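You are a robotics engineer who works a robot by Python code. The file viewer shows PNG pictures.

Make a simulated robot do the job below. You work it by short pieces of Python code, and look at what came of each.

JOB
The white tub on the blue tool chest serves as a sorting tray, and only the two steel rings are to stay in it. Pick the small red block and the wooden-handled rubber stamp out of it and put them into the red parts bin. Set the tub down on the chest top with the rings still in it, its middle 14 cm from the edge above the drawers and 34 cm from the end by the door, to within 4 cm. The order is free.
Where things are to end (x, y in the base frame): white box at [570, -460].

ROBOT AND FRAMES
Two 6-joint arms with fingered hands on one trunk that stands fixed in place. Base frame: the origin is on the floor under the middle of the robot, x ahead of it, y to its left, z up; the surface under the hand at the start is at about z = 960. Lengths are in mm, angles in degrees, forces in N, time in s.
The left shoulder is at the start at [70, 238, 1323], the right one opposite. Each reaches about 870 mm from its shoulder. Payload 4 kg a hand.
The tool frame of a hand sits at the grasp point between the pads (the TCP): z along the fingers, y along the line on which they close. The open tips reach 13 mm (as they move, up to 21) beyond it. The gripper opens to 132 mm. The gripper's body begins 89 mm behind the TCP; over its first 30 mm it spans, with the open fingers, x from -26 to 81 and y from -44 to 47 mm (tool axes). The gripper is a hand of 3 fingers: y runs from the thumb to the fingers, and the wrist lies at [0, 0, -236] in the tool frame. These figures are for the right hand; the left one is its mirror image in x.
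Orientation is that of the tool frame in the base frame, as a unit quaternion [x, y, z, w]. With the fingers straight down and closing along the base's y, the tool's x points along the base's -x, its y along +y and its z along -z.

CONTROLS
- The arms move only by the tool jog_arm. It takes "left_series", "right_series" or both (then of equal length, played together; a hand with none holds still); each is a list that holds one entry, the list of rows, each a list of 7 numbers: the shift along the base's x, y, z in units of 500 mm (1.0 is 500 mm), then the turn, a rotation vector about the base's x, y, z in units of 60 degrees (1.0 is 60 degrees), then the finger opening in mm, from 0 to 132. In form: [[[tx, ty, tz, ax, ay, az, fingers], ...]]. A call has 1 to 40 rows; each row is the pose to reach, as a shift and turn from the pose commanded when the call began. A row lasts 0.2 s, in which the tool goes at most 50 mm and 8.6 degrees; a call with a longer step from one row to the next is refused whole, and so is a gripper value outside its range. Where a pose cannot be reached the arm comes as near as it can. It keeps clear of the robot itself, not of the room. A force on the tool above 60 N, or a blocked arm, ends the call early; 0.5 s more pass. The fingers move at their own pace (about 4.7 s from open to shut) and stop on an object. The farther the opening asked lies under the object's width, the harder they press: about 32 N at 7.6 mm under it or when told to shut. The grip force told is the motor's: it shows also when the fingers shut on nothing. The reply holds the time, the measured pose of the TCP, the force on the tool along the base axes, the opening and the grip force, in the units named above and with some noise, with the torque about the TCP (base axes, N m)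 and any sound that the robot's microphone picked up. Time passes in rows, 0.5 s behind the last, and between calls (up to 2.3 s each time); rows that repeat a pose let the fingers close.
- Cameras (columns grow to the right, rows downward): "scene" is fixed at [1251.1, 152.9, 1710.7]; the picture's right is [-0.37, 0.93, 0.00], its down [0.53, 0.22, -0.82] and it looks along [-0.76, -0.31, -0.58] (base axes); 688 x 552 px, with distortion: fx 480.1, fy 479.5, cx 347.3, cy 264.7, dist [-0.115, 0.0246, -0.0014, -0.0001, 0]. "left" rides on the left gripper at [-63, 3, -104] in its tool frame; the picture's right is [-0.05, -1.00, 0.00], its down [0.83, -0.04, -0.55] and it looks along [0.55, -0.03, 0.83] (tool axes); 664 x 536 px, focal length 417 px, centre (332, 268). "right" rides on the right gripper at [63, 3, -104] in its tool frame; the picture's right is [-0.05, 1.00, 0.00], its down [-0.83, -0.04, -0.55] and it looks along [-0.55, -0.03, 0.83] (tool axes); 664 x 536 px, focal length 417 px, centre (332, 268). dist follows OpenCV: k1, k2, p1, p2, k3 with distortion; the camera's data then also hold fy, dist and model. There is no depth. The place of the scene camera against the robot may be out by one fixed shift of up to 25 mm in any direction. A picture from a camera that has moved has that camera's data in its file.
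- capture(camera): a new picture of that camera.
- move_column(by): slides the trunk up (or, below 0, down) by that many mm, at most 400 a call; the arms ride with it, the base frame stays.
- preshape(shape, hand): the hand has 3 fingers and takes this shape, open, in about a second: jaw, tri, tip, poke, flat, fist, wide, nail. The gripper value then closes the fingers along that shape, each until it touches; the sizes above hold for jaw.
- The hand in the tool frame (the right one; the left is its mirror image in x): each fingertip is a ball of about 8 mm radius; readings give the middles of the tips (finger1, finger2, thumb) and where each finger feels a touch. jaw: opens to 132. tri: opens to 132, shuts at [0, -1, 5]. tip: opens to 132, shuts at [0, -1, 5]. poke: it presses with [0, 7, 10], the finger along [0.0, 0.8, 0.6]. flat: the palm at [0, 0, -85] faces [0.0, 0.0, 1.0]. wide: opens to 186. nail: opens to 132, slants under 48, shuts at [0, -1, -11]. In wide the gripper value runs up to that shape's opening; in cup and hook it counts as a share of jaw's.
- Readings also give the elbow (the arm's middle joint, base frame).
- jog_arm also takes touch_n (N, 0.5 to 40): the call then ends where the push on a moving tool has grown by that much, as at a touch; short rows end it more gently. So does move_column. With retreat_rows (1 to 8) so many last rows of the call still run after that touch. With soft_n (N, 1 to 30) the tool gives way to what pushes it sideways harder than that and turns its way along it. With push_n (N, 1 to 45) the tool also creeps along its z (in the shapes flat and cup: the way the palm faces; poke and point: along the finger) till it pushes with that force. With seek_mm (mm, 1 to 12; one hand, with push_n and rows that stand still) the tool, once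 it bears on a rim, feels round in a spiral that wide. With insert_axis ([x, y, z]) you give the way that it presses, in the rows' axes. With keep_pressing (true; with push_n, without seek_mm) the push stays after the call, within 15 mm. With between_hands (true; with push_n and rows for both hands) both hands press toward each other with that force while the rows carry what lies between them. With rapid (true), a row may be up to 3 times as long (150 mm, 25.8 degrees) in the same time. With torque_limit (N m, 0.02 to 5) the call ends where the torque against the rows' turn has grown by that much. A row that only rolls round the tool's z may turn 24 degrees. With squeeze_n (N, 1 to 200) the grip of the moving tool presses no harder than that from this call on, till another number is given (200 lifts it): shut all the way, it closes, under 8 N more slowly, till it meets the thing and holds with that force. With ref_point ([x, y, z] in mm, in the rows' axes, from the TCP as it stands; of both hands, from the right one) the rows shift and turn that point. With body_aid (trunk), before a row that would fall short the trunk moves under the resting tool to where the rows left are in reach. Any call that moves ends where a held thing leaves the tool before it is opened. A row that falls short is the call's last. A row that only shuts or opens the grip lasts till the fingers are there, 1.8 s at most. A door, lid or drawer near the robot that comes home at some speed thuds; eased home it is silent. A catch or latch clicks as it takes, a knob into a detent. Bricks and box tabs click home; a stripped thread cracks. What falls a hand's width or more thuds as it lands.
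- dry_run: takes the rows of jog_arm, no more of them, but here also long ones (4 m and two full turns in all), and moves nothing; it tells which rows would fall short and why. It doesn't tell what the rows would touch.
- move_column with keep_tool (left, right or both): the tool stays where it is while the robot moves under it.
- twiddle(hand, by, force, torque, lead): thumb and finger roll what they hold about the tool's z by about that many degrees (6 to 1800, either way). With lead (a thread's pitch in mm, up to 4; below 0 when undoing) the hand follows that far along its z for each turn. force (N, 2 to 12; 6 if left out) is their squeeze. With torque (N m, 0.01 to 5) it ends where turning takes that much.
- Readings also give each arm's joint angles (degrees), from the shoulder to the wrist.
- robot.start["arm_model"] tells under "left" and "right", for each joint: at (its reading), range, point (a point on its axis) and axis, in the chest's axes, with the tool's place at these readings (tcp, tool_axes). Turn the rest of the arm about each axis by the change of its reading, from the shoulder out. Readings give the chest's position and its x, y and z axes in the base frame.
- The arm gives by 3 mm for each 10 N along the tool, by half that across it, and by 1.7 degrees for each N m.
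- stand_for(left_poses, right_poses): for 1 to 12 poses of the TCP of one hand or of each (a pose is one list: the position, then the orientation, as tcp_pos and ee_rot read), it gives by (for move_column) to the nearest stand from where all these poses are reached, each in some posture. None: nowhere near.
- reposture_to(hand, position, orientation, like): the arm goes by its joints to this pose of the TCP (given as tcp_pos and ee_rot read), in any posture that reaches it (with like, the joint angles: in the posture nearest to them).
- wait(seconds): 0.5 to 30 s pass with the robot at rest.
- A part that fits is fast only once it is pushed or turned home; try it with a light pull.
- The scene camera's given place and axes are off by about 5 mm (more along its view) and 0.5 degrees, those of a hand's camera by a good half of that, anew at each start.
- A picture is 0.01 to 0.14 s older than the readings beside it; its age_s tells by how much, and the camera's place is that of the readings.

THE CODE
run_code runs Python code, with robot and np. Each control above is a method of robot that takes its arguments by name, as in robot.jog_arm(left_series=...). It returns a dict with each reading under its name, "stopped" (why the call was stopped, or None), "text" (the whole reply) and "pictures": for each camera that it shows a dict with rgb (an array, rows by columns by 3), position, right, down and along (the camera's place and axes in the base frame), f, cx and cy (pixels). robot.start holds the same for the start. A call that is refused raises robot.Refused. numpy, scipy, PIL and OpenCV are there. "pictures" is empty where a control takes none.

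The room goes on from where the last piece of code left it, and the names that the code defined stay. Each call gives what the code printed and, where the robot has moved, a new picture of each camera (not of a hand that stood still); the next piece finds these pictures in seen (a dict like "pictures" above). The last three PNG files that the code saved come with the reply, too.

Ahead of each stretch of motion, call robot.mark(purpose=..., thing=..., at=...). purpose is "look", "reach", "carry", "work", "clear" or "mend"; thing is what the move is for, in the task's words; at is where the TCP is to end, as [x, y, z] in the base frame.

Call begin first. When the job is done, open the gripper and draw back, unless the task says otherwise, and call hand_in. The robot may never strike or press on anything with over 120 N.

Request:
begin()

```text
The code runs in /workdir/runs/start0.
time: 0.0
left_tcp_pos: [313.1, 325.5, 1254.5]
left_ee_rot: [0.0, 1.0, 0.0, -0.002]
left_ft_force: [-0.3, 0.0, 0.7]
left_wrist_torque: [0.02, 0.06, 0.02]
left_grip_width: 131.7
left_finger_force: 0.1
left_shape: jaw
left_fingertips: [[-11.9, 73.9, 4.5], [12.1, 74.2, 5.4], [0.0, -75.2, 3.7]]
left_joint angles: [16.9, 135.7, 0.0, 133.1, -43.7, 75.1, -60.4]
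left_elbow: [33.2, 461.1, 1554.4]
right_tcp_pos: [371.2, -488.6, 1255.4]
right_ee_rot: [0.0, 1.0, 0.0, 0.0]
right_ft_force: [-0.2, 0.8, 0.6]
right_wrist_torque: [-0.02, -0.04, 0.02]
right_grip_width: 131.9
right_finger_force: 0.1
right_shape: jaw
right_fingertips: [[11.9, 74.1, 4.7], [-11.7, 74.0, 4.9], [0.4, -75.1, 3.8]]
right_joint angles: [21.4, 101.1, 0.0, 107.4, -73.0, 107.1, 107.9]
right_elbow: [72.0, -554.6, 1390.4]
trunk travel left (down, up): [-768.0, 172.0]
chest position: [2.3, -0.5, 1322.0]
chest axes: [[1.0, -0.0002, -0.0012], [0.0002, 1.0, 0.0005], [0.0012, -0.0005, 1.0]]
at 0 s; pictures: scene, right, left
```

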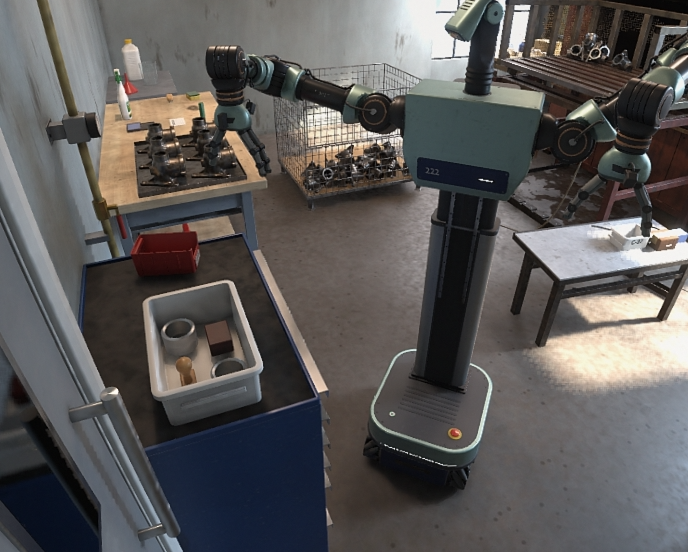

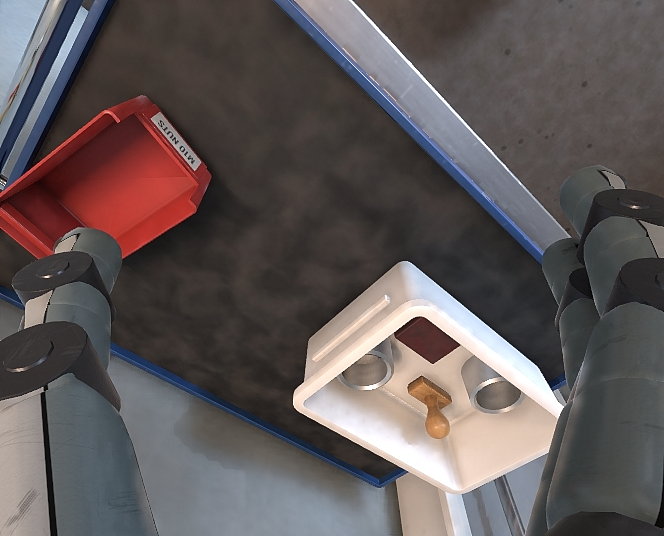

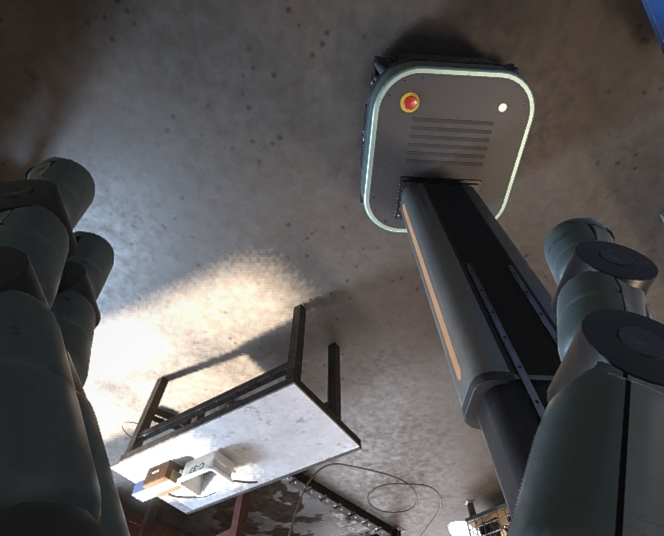

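```python
import cv2, json
from PIL import Image
S=robot.start
print(S.keys())
P0=S['pictures']
for k,p in P0.items():
    print(k,{a:b for a,b in p.items() if a!='rgb'})
print(S['arm_model'])
def crop(p,box,scale,name,grid=True):
    im=np.array(p['rgb'] if isinstance(p,dict) else p)
    x0,y0,x1,y1=box
    c=cv2.resize(im[y0:y1,x0:x1],None,fx=scale,fy=scale,interpolation=cv2.INTER_CUBIC)
    if grid:
        st=10 if scale>=4 else 20
        for x in range((x0//st+1)*st,x1,st):
            X=int((x-x0+.5)*scale)
            cv2.line(c,(X,0),(X,8),(255,255,0),1)
            if x%(2*st)==0: cv2.putText(c,str(x),(X-12,20),cv2.FONT_HERSHEY_SIMPLEX,.4,(255,255,0),1)
        for y in range((y0//st+1)*st,y1,st):
            Y=int((y-y0+.5)*scale)
            cv2.line(c,(0,Y),(8,Y),(255,255,0),1)
            if y%(2*st)==0: cv2.putText(c,str(y),(10,Y+4),cv2.FONT_HERSHEY_SIMPLEX,.4,(255,255,0),1)
    Image.fromarray(c).save(name)
crop(P0['scene'],(120,260,290,440),6,'a.png')
crop(P0['right'],(280,250,580,510),4,'b.png')
crop(P0['scene'],(60,200,350,470),4,'c.png')
```

```text
dict_keys(['stopped', 'text', 'time', 'left_tcp_pos', 'left_ee_rot', 'left_ft_force', 'left_wrist_torque', 'left_grip_width', 'left_finger_force', 'left_shape', 'left_fingertips', 'left_joint angles', 'left_elbow', 'right_tcp_pos', 'right_ee_rot', 'right_ft_force', 'right_wrist_torque', 'right_grip_width', 'right_finger_force', 'right_shape', 'right_fingertips', 'right_joint angles', 'right_elbow', 'trunk travel left (down, up)', 'chest position', 'chest axes', 'pictures', 'arm_model'])
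scene {'position': array([1251.1,  152.9, 1710.7]), 'right': array([-0.3745,  0.9272,  0.    ]), 'down': array([ 0.5347,  0.216 , -0.817 ]), 'along': array([-0.7575, -0.306 , -0.5766]), 'f': 480.1, 'cx': 347.3, 'cy': 264.7, 'fy': 479.5, 'dist': array([-1.15e-01,  2.46e-02, -1.40e-03, -1.00e-04,  0.00e+00]), 'model': 'radial', 'age_s': 0.073}
right {'position': array([ 307.8, -484.3, 1357.4]), 'right': array([0.0526, 0.9986, 0.0014]), 'down': array([ 0.83  , -0.0445,  0.556 ]), 'along': array([ 0.5553, -0.0282, -0.8312]), 'f': 417.3, 'cx': 332.0, 'cy': 268.0, 'age_s': 0.016}
left {'position': array([ 376.8,  329. , 1356.9]), 'right': array([ 5.230e-02, -9.987e-01, -7.000e-04]), 'down': array([-0.8296, -0.0438,  0.5566]), 'along': array([-0.5559, -0.0286, -0.8308]), 'f': 417.3, 'cx': 332.0, 'cy': 268.0, 'age_s': 0.022}
{'left': {'at': [16.86, 135.72, 0.0, 133.1, -43.74, 75.12, -60.42], 'range': [[-66.0, 170.0], [-23.0, 147.0], [0.0, 0.0], [2.0, 144.0], [-164.0, 164.0], [-115.0, 115.0], [-172.0, 172.0]], 'point': [[68.3, 168.5, 0.4], [68.3, 238.3, 0.4], [48.3, 305.5, 66.2], [30.1, 462.2, 228.5], [130.0, 429.3, 223.7], [310.4, 326.9, 169.0], [310.5, 326.9, 114.0]], 'axis': [[0.0, -1.0, 0.0005], [0.9567, 0.0001, 0.2912], [0.0, 0.0, 0.0], [0.2033, 0.7156, -0.6683], [-0.8409, 0.4772, 0.2551], [0.4936, 0.8697, 0.0003], [-0.0016, 0.0006, 1.0]], 'slides': [False, False, False, False, False, False, False], 'tcp': [310.8, 326.8, -67.4], 'tool_axes': [[-1.0, 0.0, -0.0016], [0.0, 1.0, -0.0006], [0.0016, -0.0006, -1.0]]}, 'right': {'at': [21.39, 101.09, 0.0, 107.42, -73.01, 107.08, 107.9], 'range': [[-66.0, 170.0], [-23.0, 147.0], [0.0, 0.0], [2.0, 144.0], [-164.0, 164.0], [-115.0, 115.0], [-172.0, 172.0]], 'point': [[68.3, -167.2, 0.6], [68.3, -237.0, 0.6], [61.6, -331.4, 17.9], [73.6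, -551.6, 69.1], [171.7, -549.9, 107.3], [366.7, -486.9, 170.7], [366.8, -486.9, 115.7]], 'axis': [[0.0, -1.0, 0.0005], [-0.9306, -0.0002, -0.3659], [0.0, 0.0, 0.0], [-0.3591, 0.1927, 0.9132], [0.909, 0.2939, 0.2954], [-0.3071, 0.9517, -0.0016], [0.0022, -0.0009, -1.0]], 'slides': [False, False, False, False, False, False, False], 'tcp': [367.2, -487.1, -65.6], 'tool_axes': [[-1.0, 0.0002, -0.0022], [0.0002, 1.0, -0.0009], [0.0022, -0.0009, -1.0]]}}
at 0 s; pictures: a.png, b.png, c.png
```

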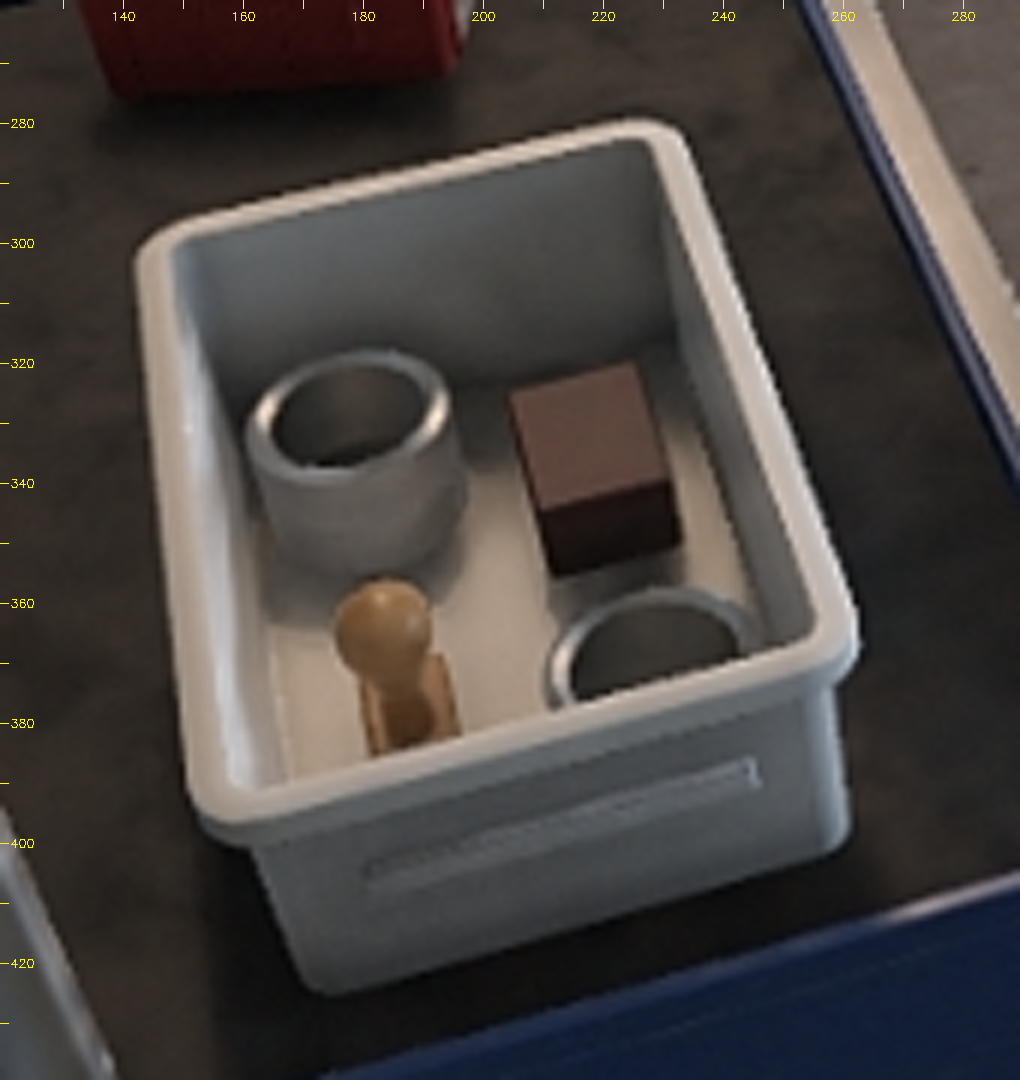

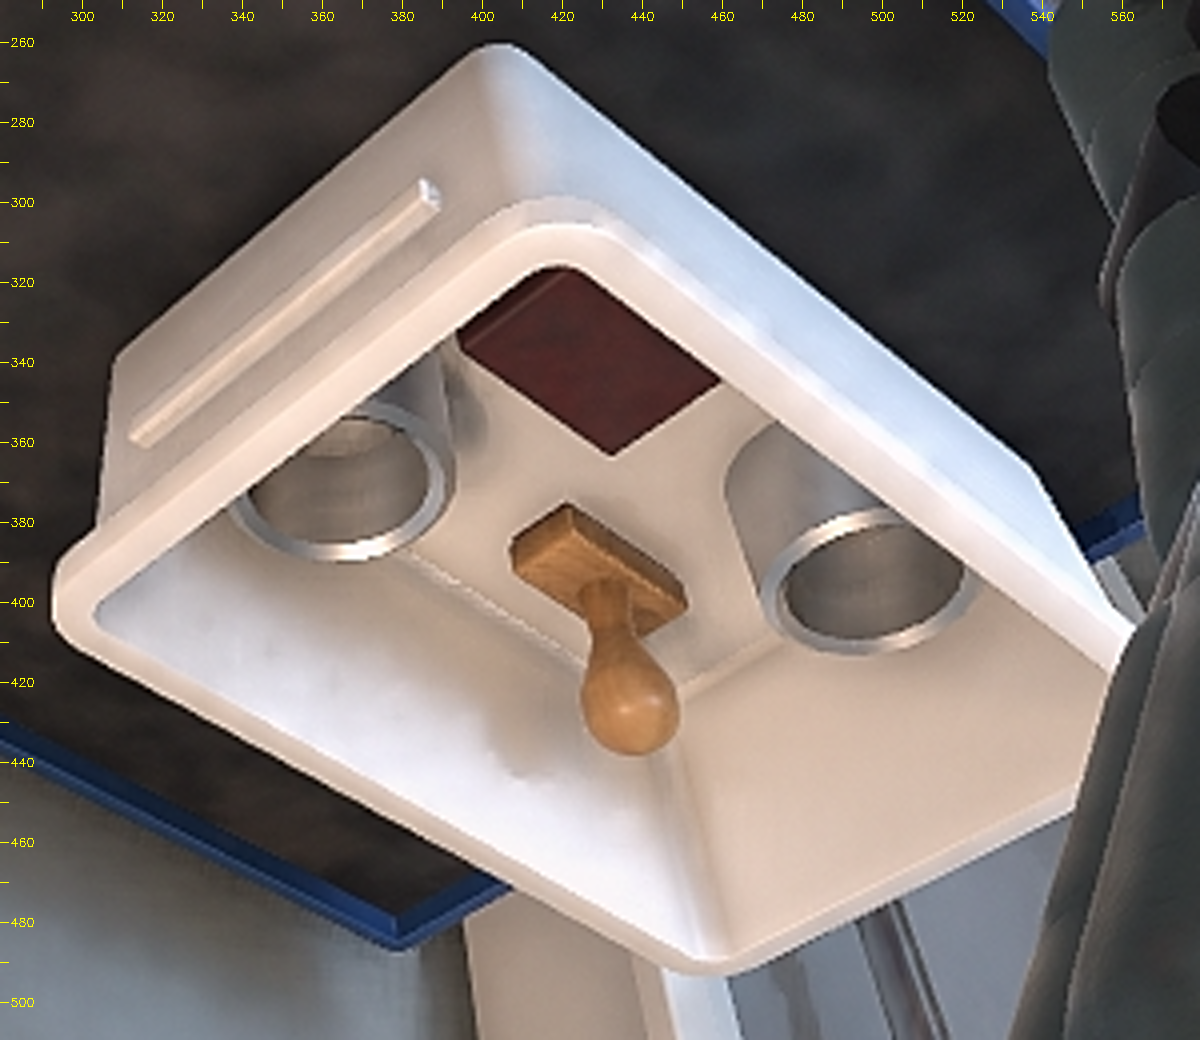

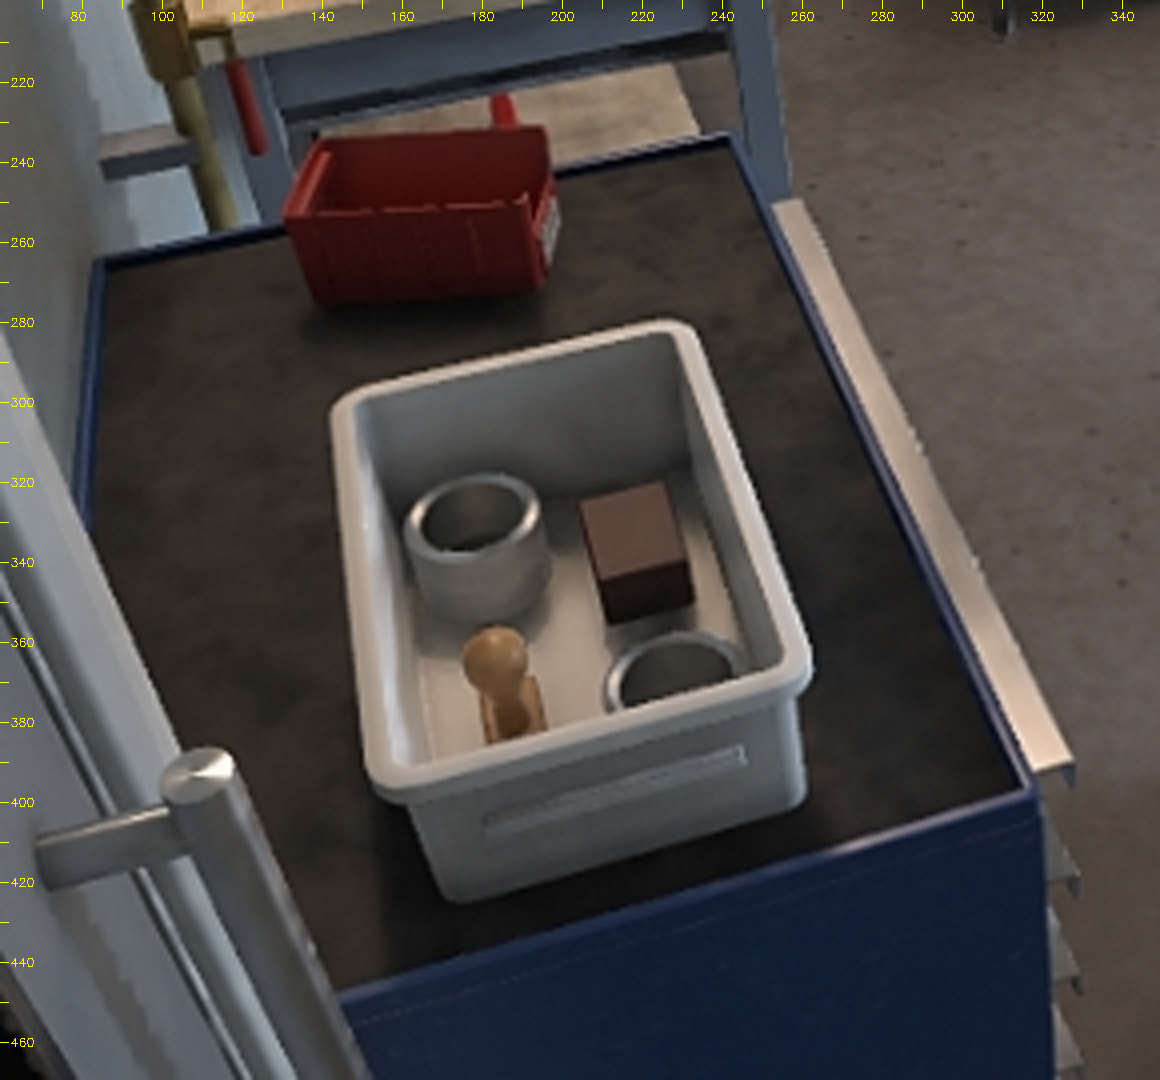

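```python
def ray(p,u,v):
    if 'dist' in p and p['dist'] is not None:
        K=np.array([[p['f'],0,p['cx']],[0,p.get('fy',p['f']),p['cy']],[0,0,1]])
        x,y=cv2.undistortPointsIter(np.array([[[u,v]]],float),K,np.array(p['dist']),None,None,(3,100,1e-9))[0,0]
    else:
        x,y=(u-p['cx'])/p['f'],(v-p['cy'])/p['f']
    d=np.array(p['along'])+x*np.array(p['right'])+y*np.array(p['down'])
    return np.array(p['position'],float),d/np.linalg.norm(d)
def onz(p,u,v,z):
    o,d=ray(p,u,v); return o+d*(z-o[2])/d[2]
def proj(p,X):
    X=np.array(X,float)-p['position']
    c=np.array([X@p['right'],X@p['down'],X@p['along']])
    if 'dist' in p:
        K=np.array([[p['f'],0,p['cx']],[0,p.get('fy',p['f']),p['cy']],[0,0,1]])
        return cv2.projectPoints(c.reshape(1,3),np.zeros(3),np.zeros(3),K,np.array(p['dist']))[0].ravel()
    return np.array([p['cx']+p['f']*c[0]/c[2],p['cy']+p['f']*c[1]/c[2]])
def tri(*obs):
    A=np.zeros((3,3));b=np.zeros(3);R=[]
    for p,u,v in obs:
        o,d=ray(p,u,v);M=np.eye(3)-np.outer(d,d);A+=M;b+=M@o;R.append((o,M))
    X=np.linalg.solve(A,b)
    return X.round(1),[round(float(np.linalg.norm(M@(X-o))),1) for o,M in R]
np.set_printoptions(suppress=True,precision=2)
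sc,r0=P0['scene'],P0['right']
print('knob',tri((sc,183.3,364.3),(r0,437,426.5)))
print('block corner',tri((sc,209,344.5),(r0,432.5,363.5)))
print('block corner far',tri((sc,204.3,325),(r0,394,336.5)))
print('ring1',tri((sc,177.8,329),(r0,365,370)))
print('ring2',tri((sc,228.5,369),(r0,496.5,395)))
for n,(u,v) in dict(cornerFR=(317.5,397),cornerFL=(242,233.5),cornerBL=(83.5,265),e=(146,448)).items(): print(n,onz(sc,u,v,960))
for (u,v) in [(379,486),(275,0),(542,263),(0,295),(110,352),(565,383),(100,0),(20,175)]: print((u,v),onz(r0,u,v,960))
crop(r0,(0,70,240,290),5,'a.png')
crop(sc,(120,210,210,290),10,'b.png')
```

```text
knob (array([ 781.9, -376.1, 1026.7]), [2.6, 2.6])
block corner (array([ 695.1, -382.9,  999.3]), [2.0, 2.0])
block corner far (array([ 647.8, -430.2,  998.4]), [0.8, 0.8])
ring1 (array([ 690.7, -465.8, 1009.6]), [1.8, 1.8])
ring2 (array([ 744.9, -300.4, 1009.4]), [1.6, 1.6])
cornerFR [ 705.2  -130.72  960.  ]
cornerFL [ 232.59 -599.91  960.  ]
cornerBL [ 544.26 -930.46  960.  ]
e [ 933.48 -366.75  960.  ]
(379, 486) [1039.12 -439.44  960.  ]
(275, 0) [ 312.84 -529.78  960.  ]
(542, 263) [ 579.25 -258.88  960.  ]
(0, 295) [ 590.83 -896.28  960.  ]
(110, 352) [ 691.05 -798.02  960.  ]
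(565, 383) [ 785.13 -180.85  960.  ]
(100, 0) [ 305.46 -669.72  960.  ]
(20, 175) [ 445.37 -802.21  960.  ]
at 0 s; pictures: a.png, b.png
```

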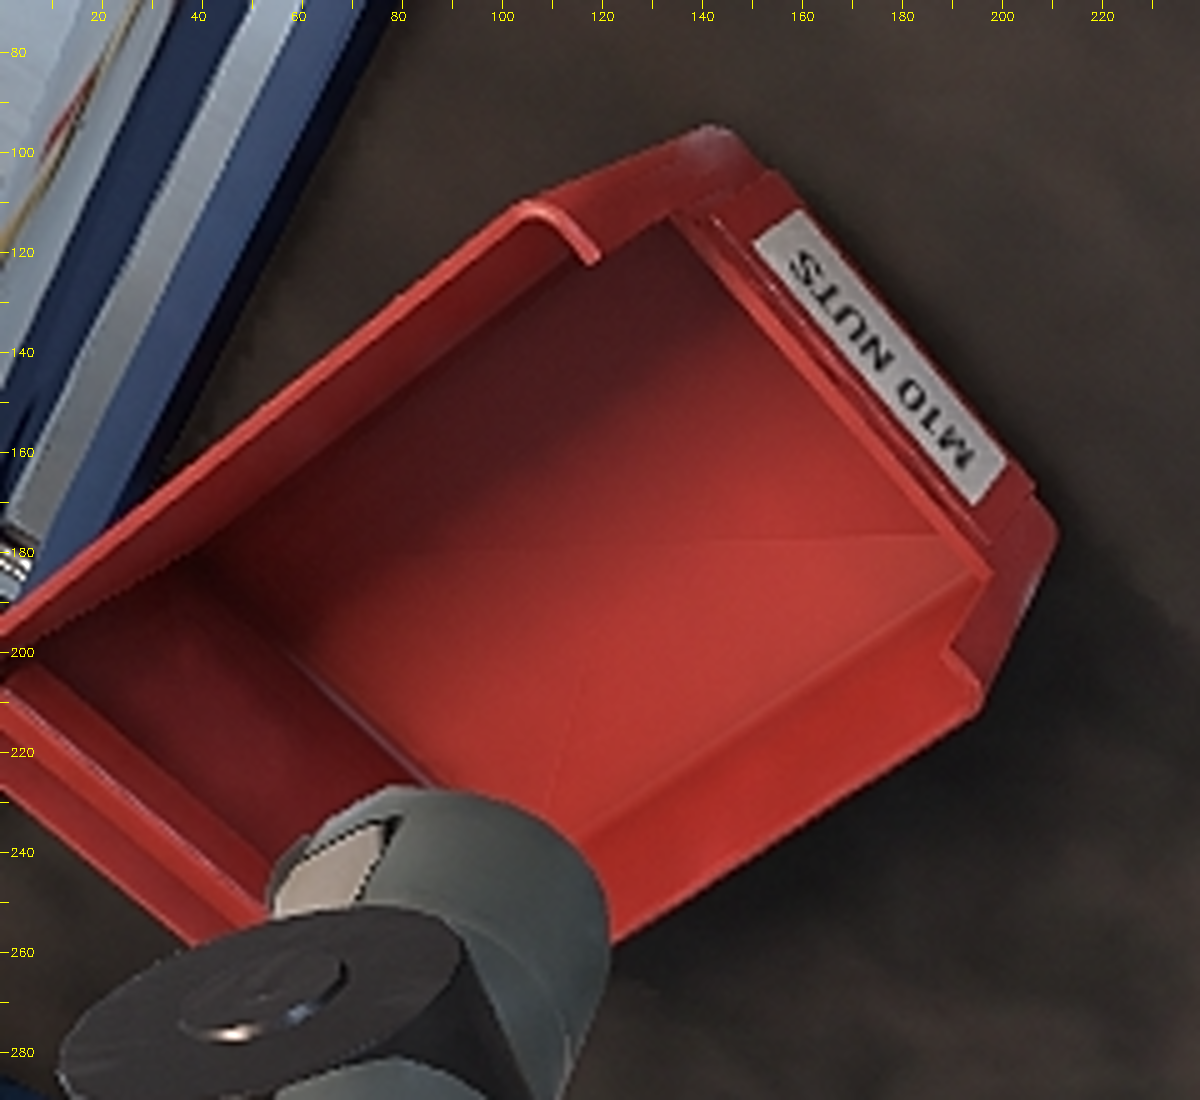

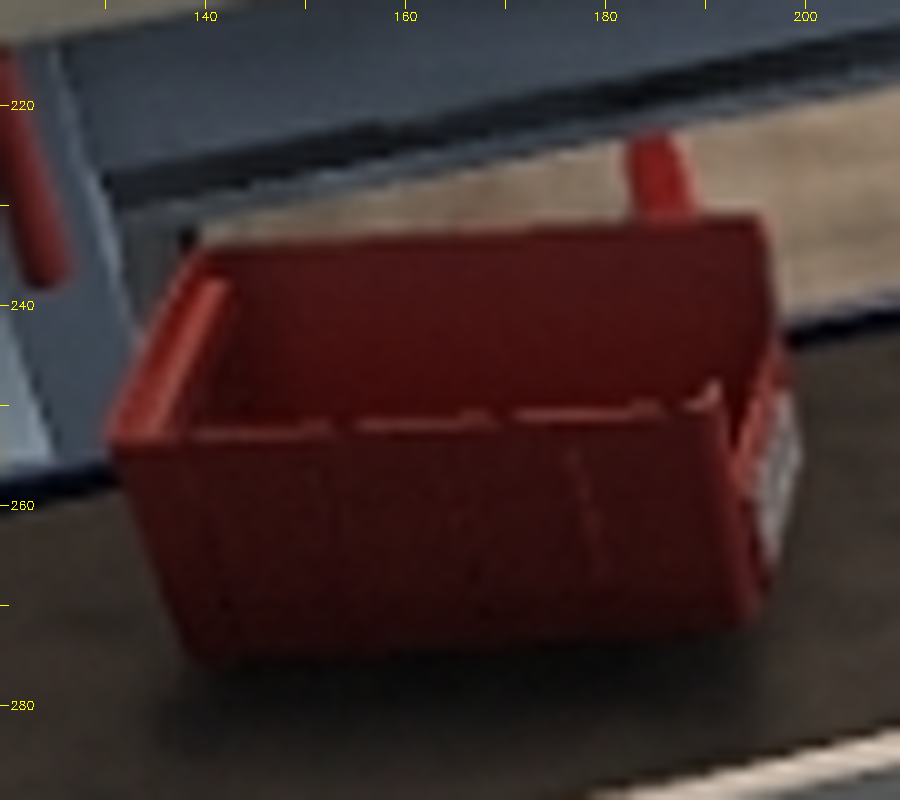

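```python
from scipy.spatial.transform import Rotation as Rot
def tips(r,h='right'):
    R=Rot.from_quat(r[h+'_ee_rot']);return R.apply(np.array(r[h+'_fingertips']))+np.array(r[h+'_tcp_pos'])
im=sc['rgb'].copy()
def overlay(p,pts,box,scale,name,lines=()):
    crop(p,box,scale,name)
    c=np.array(Image.open(name))
    f=lambda X:tuple(int(round(t)) for t in (proj(p,X)-np.array(box[:2])+.5)*scale)
    for X in pts: cv2.circle(c,f(X),3,(0,255,0),1)
    for L in lines:
        for a,b in zip(L[:-1],L[1:]): cv2.line(c,f(a),f(b),(0,255,255),1,cv2.LINE_AA)
    Image.fromarray(c).save(name)
overlay(sc,tips(S),(190,90,290,190),9,'a.png')
overlay(sc,tips(S,'left'),(550,150,680,260),8,'b.png')
print('rim c (front,far)',tri((sc,228,283),(r0,421,316)))
print('rim c (back,far)',tri((sc,148.5,301),(r0,303,402)))
print('rim c (back,door)',tri((sc,160,390.5),(r0,458,489)))
print('bin',tri((sc,195.5,231),(r0,106,110)),tri((sc,190.5,250),(r0,196,211)))
def ortho(p,z,x0,x1,y0,y1,s=2,off=(0,0,0)):
    # image: up=+x, left=+y
    xs=np.arange(x1,x0,-1/s);ys=np.arange(y1,y0,-1/s)
    X,Y=np.meshgrid(xs,ys,indexing='ij')
    Q=np.stack([X,Y,np.full_like(X,z)],-1)-p['position']-np.array(off)
    c=np.stack([Q@p['right'],Q@p['down'],Q@p['along']],-1)
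    x=c[...,0]/c[...,2];y=c[...,1]/c[...,2]
    if 'dist' in p:
        k1,k2,p1,p2,k3=p['dist'];r2=x*x+y*y;g=1+k1*r2+k2*r2*r2
        x,y=x*g+2*p1*x*y+p2*(r2+2*x*x),y*g+p1*(r2+2*y*y)+2*p2*x*y
    return cv2.remap(p['rgb'],(p['cx']+p['f']*x).astype('f4'),(p['cy']+p.get('fy',p['f'])*y).astype('f4'),cv2.INTER_CUBIC)
a=ortho(sc,963,200,1100,-1000,-100,1);b=ortho(r0,963,200,1100,-1000,-100,1)
Image.fromarray(np.clip(a*.9+b*.5,0,255).astype('u1')).save('c.png')
```

```text
rim c (front,far) (array([ 563.6, -414.2, 1060.5]), [0.7, 0.7])
rim c (back,far) (array([ 683.8, -537.4, 1059.3]), [2.3, 2.3])
rim c (back,door) (array([ 872.3, -348.3, 1060.2]), [3.7, 3.7])
bin (array([ 372.5, -652.5, 1036.6]), [1.6, 1.6]) (array([ 456.7, -605.4, 1037.3]), [1.5, 1.5])
at 0 s; pictures: a.png, b.png, c.png
```

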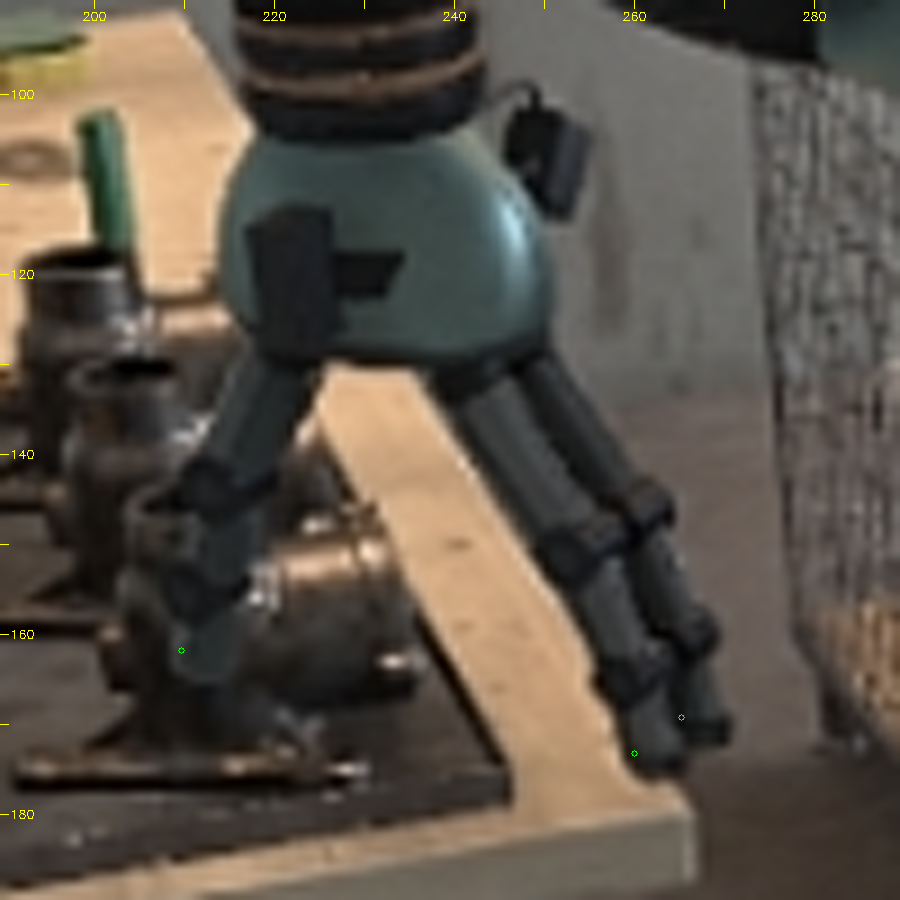

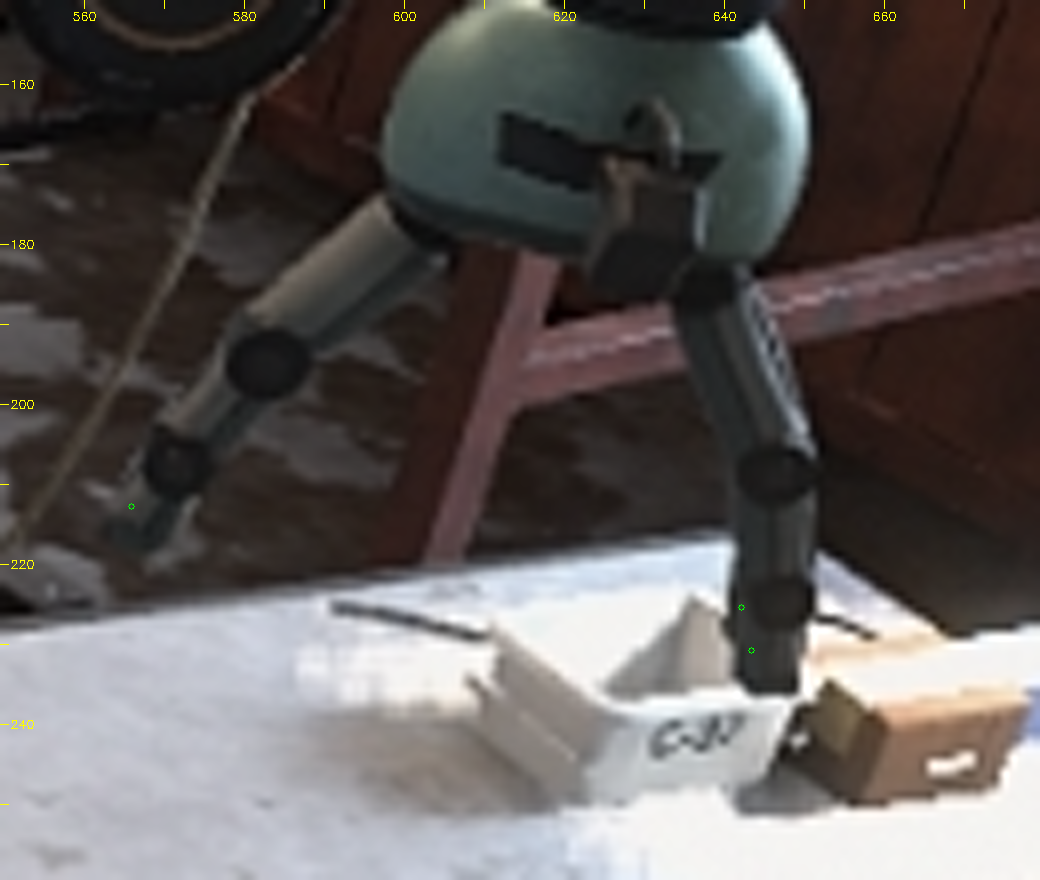

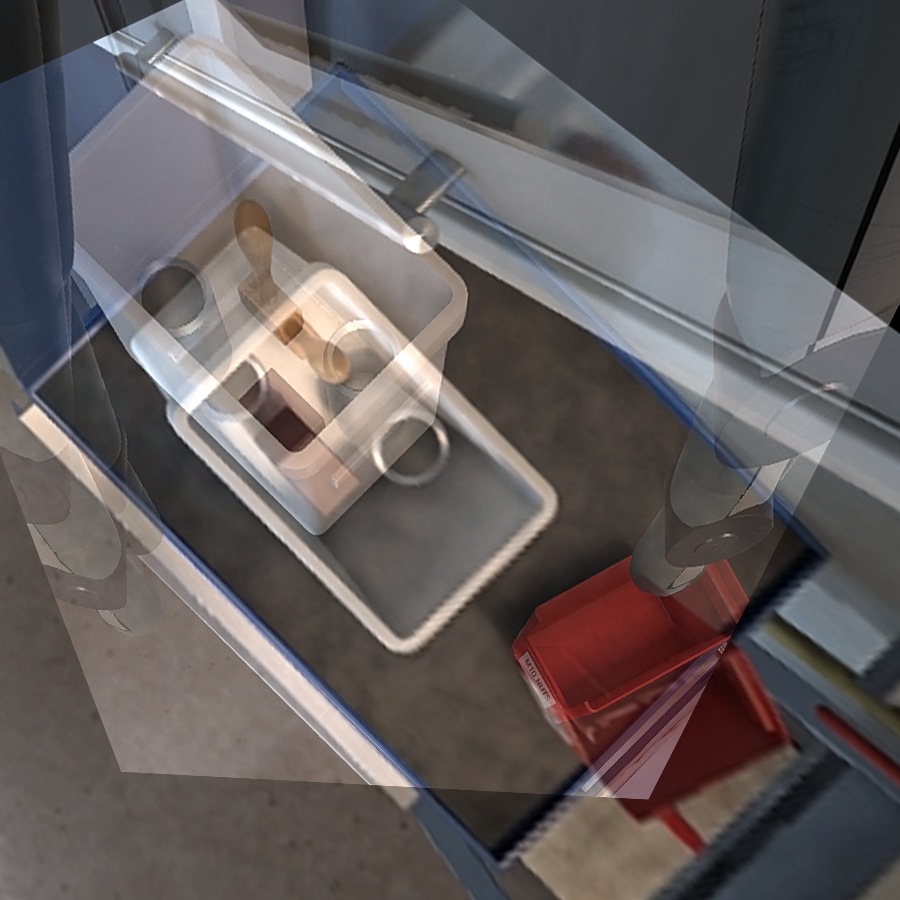

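```python
OFF=-6*sc['right']+np.array([0,0,-0.5])
def fix(p):
    q=dict(p);q['position']=np.array(p['position'])+OFF;return q
s0=fix(sc)
print('knob',tri((s0,183.3,364.3),(r0,437,426.5)))
print('block corner',tri((s0,209,344.5),(r0,432.5,363.5)))
print('block corner far',tri((s0,204.3,325),(r0,394,336.5)))
print('ring1',tri((s0,177.8,329),(r0,365,370)))
print('ring2',tri((s0,228.5,369),(r0,496.5,395)))
print('rim c (front,far)',tri((s0,228,283),(r0,421,316)))
print('rim c (back,far)',tri((s0,148.5,301),(r0,303,402)))
print('rim c (back,door)',tri((s0,160,390.5),(r0,458,489)))
print('bin',tri((s0,195.5,231),(r0,106,110)),tri((s0,190.5,250),(r0,196,211)))
for uv in [(209,344.5),(204.3,325),(225,320.3),(231,339)]: print(onz(s0,*uv,999))
def gridded(p,z,x0,x1,y0,y1,s):
    a=ortho(p,z,x0,x1,y0,y1,s).copy()
    for x in range(int(np.ceil(x0/50))*50,x1,50):
        r=int((x1-x)*s);cv2.line(a,(0,r),(a.shape[1],r),(0,255,255),1);cv2.putText(a,str(x),(2,r-2),0,.4,(255,255,0),1)
    for y in range(int(np.ceil(y0/50))*50,y1,50):
        c=int((y1-y)*s);cv2.line(a,(c,0),(c,a.shape[0]),(0,255,255),1);cv2.putText(a,str(y),(c+2,12),0,.4,(255,255,0),1)
    return a
Image.fromarray(np.hstack([gridded(s0,1060,520,920,-570,-170,2),gridded(r0,1060,520,920,-570,-170,2)])).save('a.png')
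Image.fromarray(np.hstack([gridded(s0,1037,320,620,-860,-560,2.5),gridded(r0,1037,320,620,-860,-560,2.5)])).save('b.png')
Image.fromarray(np.hstack([gridded(s0,999,570,830,-520,-260,3),gridded(r0,999,570,830,-520,-260,3)])).save('c.png')
```

```text
knob (array([ 784.1, -378.2, 1026.9]), [5.3, 5.3])
block corner (array([ 697.1, -385.1,  999.4]), [4.8, 4.8])
block corner far (array([ 649.9, -432.4,  998.4]), [3.6, 3.6])
ring1 (array([ 693. , -467.9, 1009.6]), [4.4, 4.4])
ring2 (array([ 746.6, -302.7, 1009.7]), [4.5, 4.5])
rim c (front,far) (array([ 565.6, -416.5, 1060.5]), [2.2, 2.2])
rim c (back,far) (array([ 686.5, -539.5, 1059. ]), [4.7, 4.7])
rim c (back,door) (array([ 874.6, -350.1, 1060.6]), [6.4, 6.4])
bin (array([ 373.9, -656. , 1035. ]), [0.9, 0.9]) (array([ 458.7, -608.3, 1036.2]), [1.0, 1.0])
[ 698.01 -390.34  999.  ]
[ 651.16 -435.7   999.  ]
[ 620.16 -401.78  999.  ]
[ 665.74 -356.38  999.  ]
at 0 s; pictures: a.png, b.png, c.png
```

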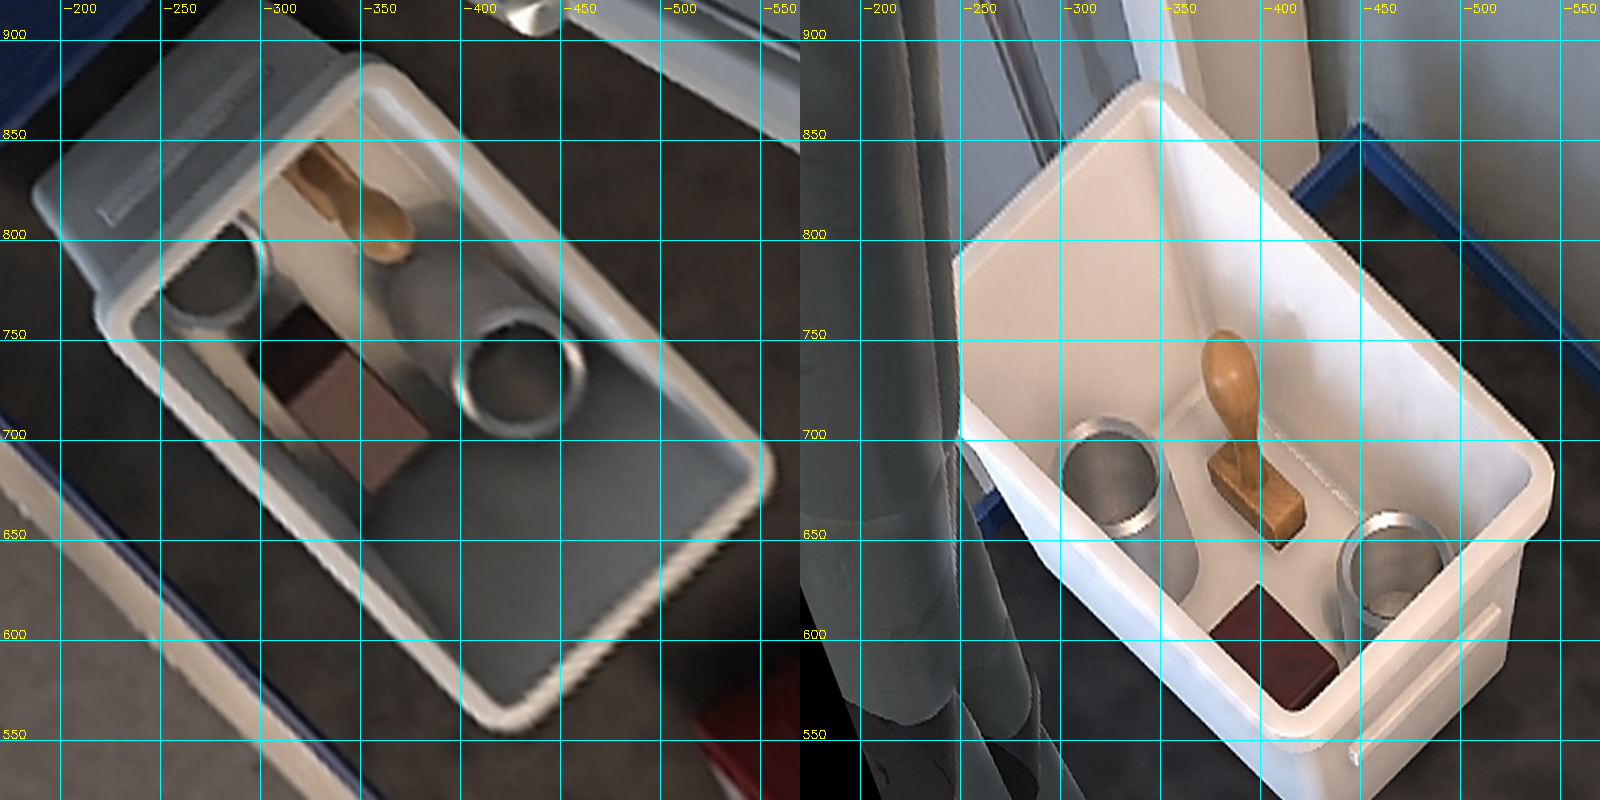

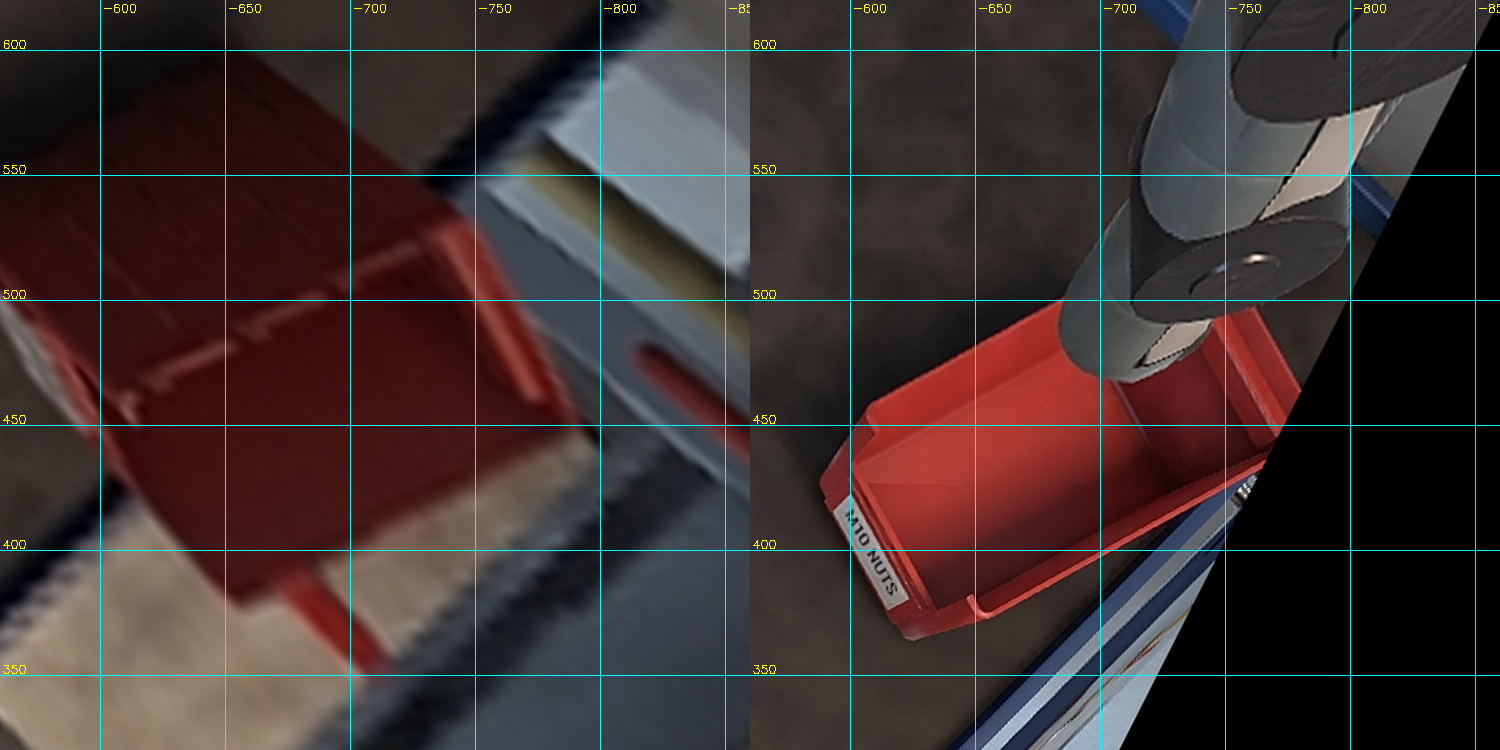

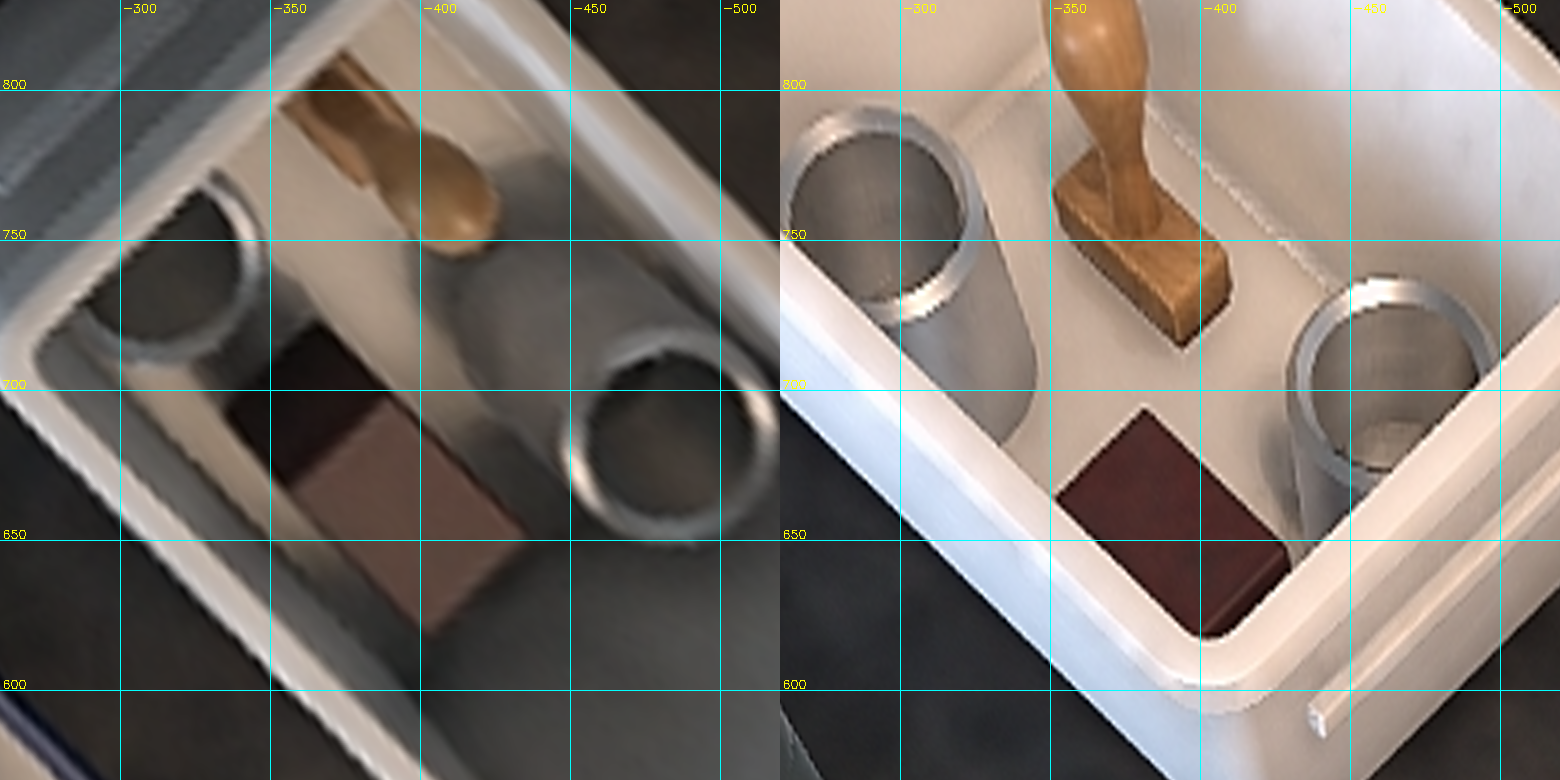

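```python
from scipy.optimize import least_squares
AM=S['arm_model']['right']
def fk(q,chest=np.array(S['chest position'])):
    R=np.eye(3);t=np.zeros(3);pts=[]
    for i in range(7):
        ax=np.array(AM['axis'][i]);p=np.array(AM['point'][i])
        pts.append(R@p+t+chest)
        if np.linalg.norm(ax)<.5: continue
        Ri=Rot.from_rotvec(ax/np.linalg.norm(ax)*np.radians(q[i]-AM['at'][i])).as_matrix()
        t=t+R@(p-Ri@p);R=R@Ri
    return R@np.array(AM['tcp'])+t+chest,R@np.array(AM['tool_axes']).T,np.array(pts)
idx=[0,1,3,4,5,6]
def ik(P,R,q0=None,dz=0):
    q0=np.array(AM['at'] if q0 is None else q0,float)
    ch=np.array(S['chest position'])+[0,0,dz]
    def f(x):
        q=np.zeros(7);q[idx]=x;p,r,_=fk(q,ch)
        return np.r_[p-P,300*(Rot.from_matrix(r)*R.inv()).as_rotvec()]
    rg=np.array(AM['range'])[idx]
    s=least_squares(f,np.clip(q0[idx],rg[:,0]+.1,rg[:,1]-.1),bounds=(rg[:,0],rg[:,1]))
    q=np.zeros(7);q[idx]=s.x
    return q,np.linalg.norm(s.fun),fk(q,ch)[2][3]
RD=Rot.from_quat([0,1,0,0])
def ori(yaw,tilt=0,tdir=0):
    # tool down, yawed; fingers tilted by tilt toward the compass direction tdir
    d=np.array([np.cos(np.radians(tdir)),np.sin(np.radians(tdir)),0])
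    ax=np.cross([0,0,-1],d)
    return Rot.from_rotvec(ax*np.radians(tilt))*Rot.from_euler('z',yaw,degrees=True)*RD
for n,P,R in [('block',[657,-393,982],ori(-45)),('block up',[657,-393,1120],ori(-45)),
  ('stamp0',[783,-377,1025],ori(-45)),('stamp25',[783,-377,1025],ori(-45,25,-10)),('stamp30',[783,-377,1025],ori(-45,30,-10)),('stamp30up',[770,-377,1140],ori(-45,30,-10)),
  ('stamp30x',[783,-377,1025],ori(-45,32,-45)),
  ('rim',[654,-317,1015],ori(45)),('rim-',[654,-317,1015],ori(-135)),('rim t',[654,-317,1015],ori(45,20,-45)),('rim t end',[504,-394,1015],ori(45,20,-45)),
  ('block2',[507,-470,982],ori(-45)),('stamp2',[633,-454,1025],ori(-45)),('stamp2 up',[633,-454,1150],ori(-45)),
  ('bin',[440,-675,985],ori(28.5)),('bin s',[470,-735,1028],ori(-61.5)),('bin s up',[470,-735,1150],ori(-61.5)),('bin s front',[425,-645,1028],ori(-61.5))]:
    q,e,el=ik(np.array(P),R);print(n,q.round(0),round(e,1),el.round(0))
```

```text
block [  53.   19.    0.   51. -164.  104.  124.] 26.9 [ 331. -341. 1164.]
block up [-44. 147.   0.  77. -17.  49. 120.] 100.2 [ 278. -412. 1496.]
stamp0 [  72.   16.    0.   23. -164.   87.  121.] 94.1 [ 373. -325. 1254.]
stamp25 [  61.   16.    0.   40. -164.   75.  121.] 40.4 [ 355. -325. 1199.]
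stamp30 [  56.   16.    0.   47. -164.   73.  122.] 35.0 [ 344. -325. 1177.]
stamp30up [  61.   17.    0.   59. -164.   89.  125.] 36.2 [ 353. -334. 1202.]
stamp30x [  51.   19.    0.   56. -164.   77.  119.] 121.5 [ 325. -340. 1154.]
rim [  51.   13.    0.   61. -164.  112.   41.] 38.3 [ 334. -311. 1152.]
rim- [-57. 147.   0.  88.  19.  22. 172.] 163.6 [ 312. -412. 1446.]
rim t [  37.   17.    0.   86. -164.  105.   41.] 82.3 [ 279. -331. 1096.]
rim t end [  17.   28.    0.  114. -164.  115.   49.] 5.5 [ 183. -388. 1061.]
block2 [  27.   39.    0.   86. -142.  114.  132.] 0.0 [ 210. -438. 1113.]
stamp2 [  56.   24.    0.   52. -164.  109.  120.] 11.0 [ 329. -370. 1182.]
stamp2 up [-45. 147.   0.  67. -19.  60. 119.] 59.7 [ 283. -412. 1491.]
bin [  26.   60.    0.   60. -128.   99.   35.] 0.0 [ 168. -515. 1191.]
bin s [  69.   52.    0.   15. -164.   92.  102.] 1.8 [ 268. -489. 1281.]
bin s up [-66. 128.   0.  19. -19.  86. 103.] 3.1 [ 264. -490. 1376.]
bin s front [  16.   70.    0.   74. -114.  100.  137.] 0.0 [ 130. -538. 1223.]
at 0 s; pictures: none, as the robot has not moved
```

```python
rng=np.random.default_rng(0)
RG=np.array(AM['range'])
def allik(P,R,dz=0,n=14):
    out=[]
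    for k in range(n):
        q0=RG[:,0]+(RG[:,1]-RG[:,0])*rng.random(7)
        q,e,el=ik(np.array(P),R,q0,dz)
        if e<1 and not any(np.abs(q-o).max()<3 for o in out): out.append(q)
    return out
import time;t=time.time()
for n,P,R in [('start',S['right_tcp_pos'],ori(0)),('block',[657,-393,982],ori(-45)),
  ('stamp30',[783,-377,1025],ori(-45,30,-10)),
  ('rim',[654,-317,1015],ori(45)),('rim end',[504,-394,1015],ori(45)),
  ('block2',[507,-470,982],ori(-45)),('stamp2',[633,-454,1025],ori(-45)),
  ('bin',[440,-675,985],ori(28.5))]:
    for dz in (0,120):
        print(n,dz,[list(q.round(0).astype(int)[idx].tolist()) for q in allik(P,R,dz)])
print(time.time()-t)
```

```text
start 0 [[20, 102, 107, -72, 106, 107], [20, 102, 107, 108, -106, -73]]
start 120 []
block 0 [[58, 16, 42, 8, -101, -57]]
block 120 []
stamp30 0 [[60, 12, 42, 6, -72, -54]]
stamp30 120 []
rim 0 [[56, 9, 54, 5, -110, -140]]
rim 120 [[52, 8, 39, 5, -92, -141]]
rim end 0 []
rim end 120 [[20, 26, 88, -155, 108, 44]]
block2 0 [[27, 39, 86, 38, -114, -48], [27, 39, 86, -142, 114, 132]]
block2 120 [[21, 32, 74, 30, -98, -53], [21, 32, 74, -150, 98, 127]]
stamp2 0 [[58, 23, 48, 12, -108, -61]]
stamp2 120 [[56, 21, 31, 12, -88, -63]]
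bin 0 [[-57, 120, 60, -36, 54, 29], [26, 60, 60, 52, -99, -145], [-57, 120, 60, 144, -54, -151], [26, 60, 60, -128, 99, 35]]
bin 120 [[28, 50, 43, -137, 84, 27], [28, 50, 43, 43, -84, -153]]
8.397665023803711
at 0 s; pictures: none, as the robot has not moved
```

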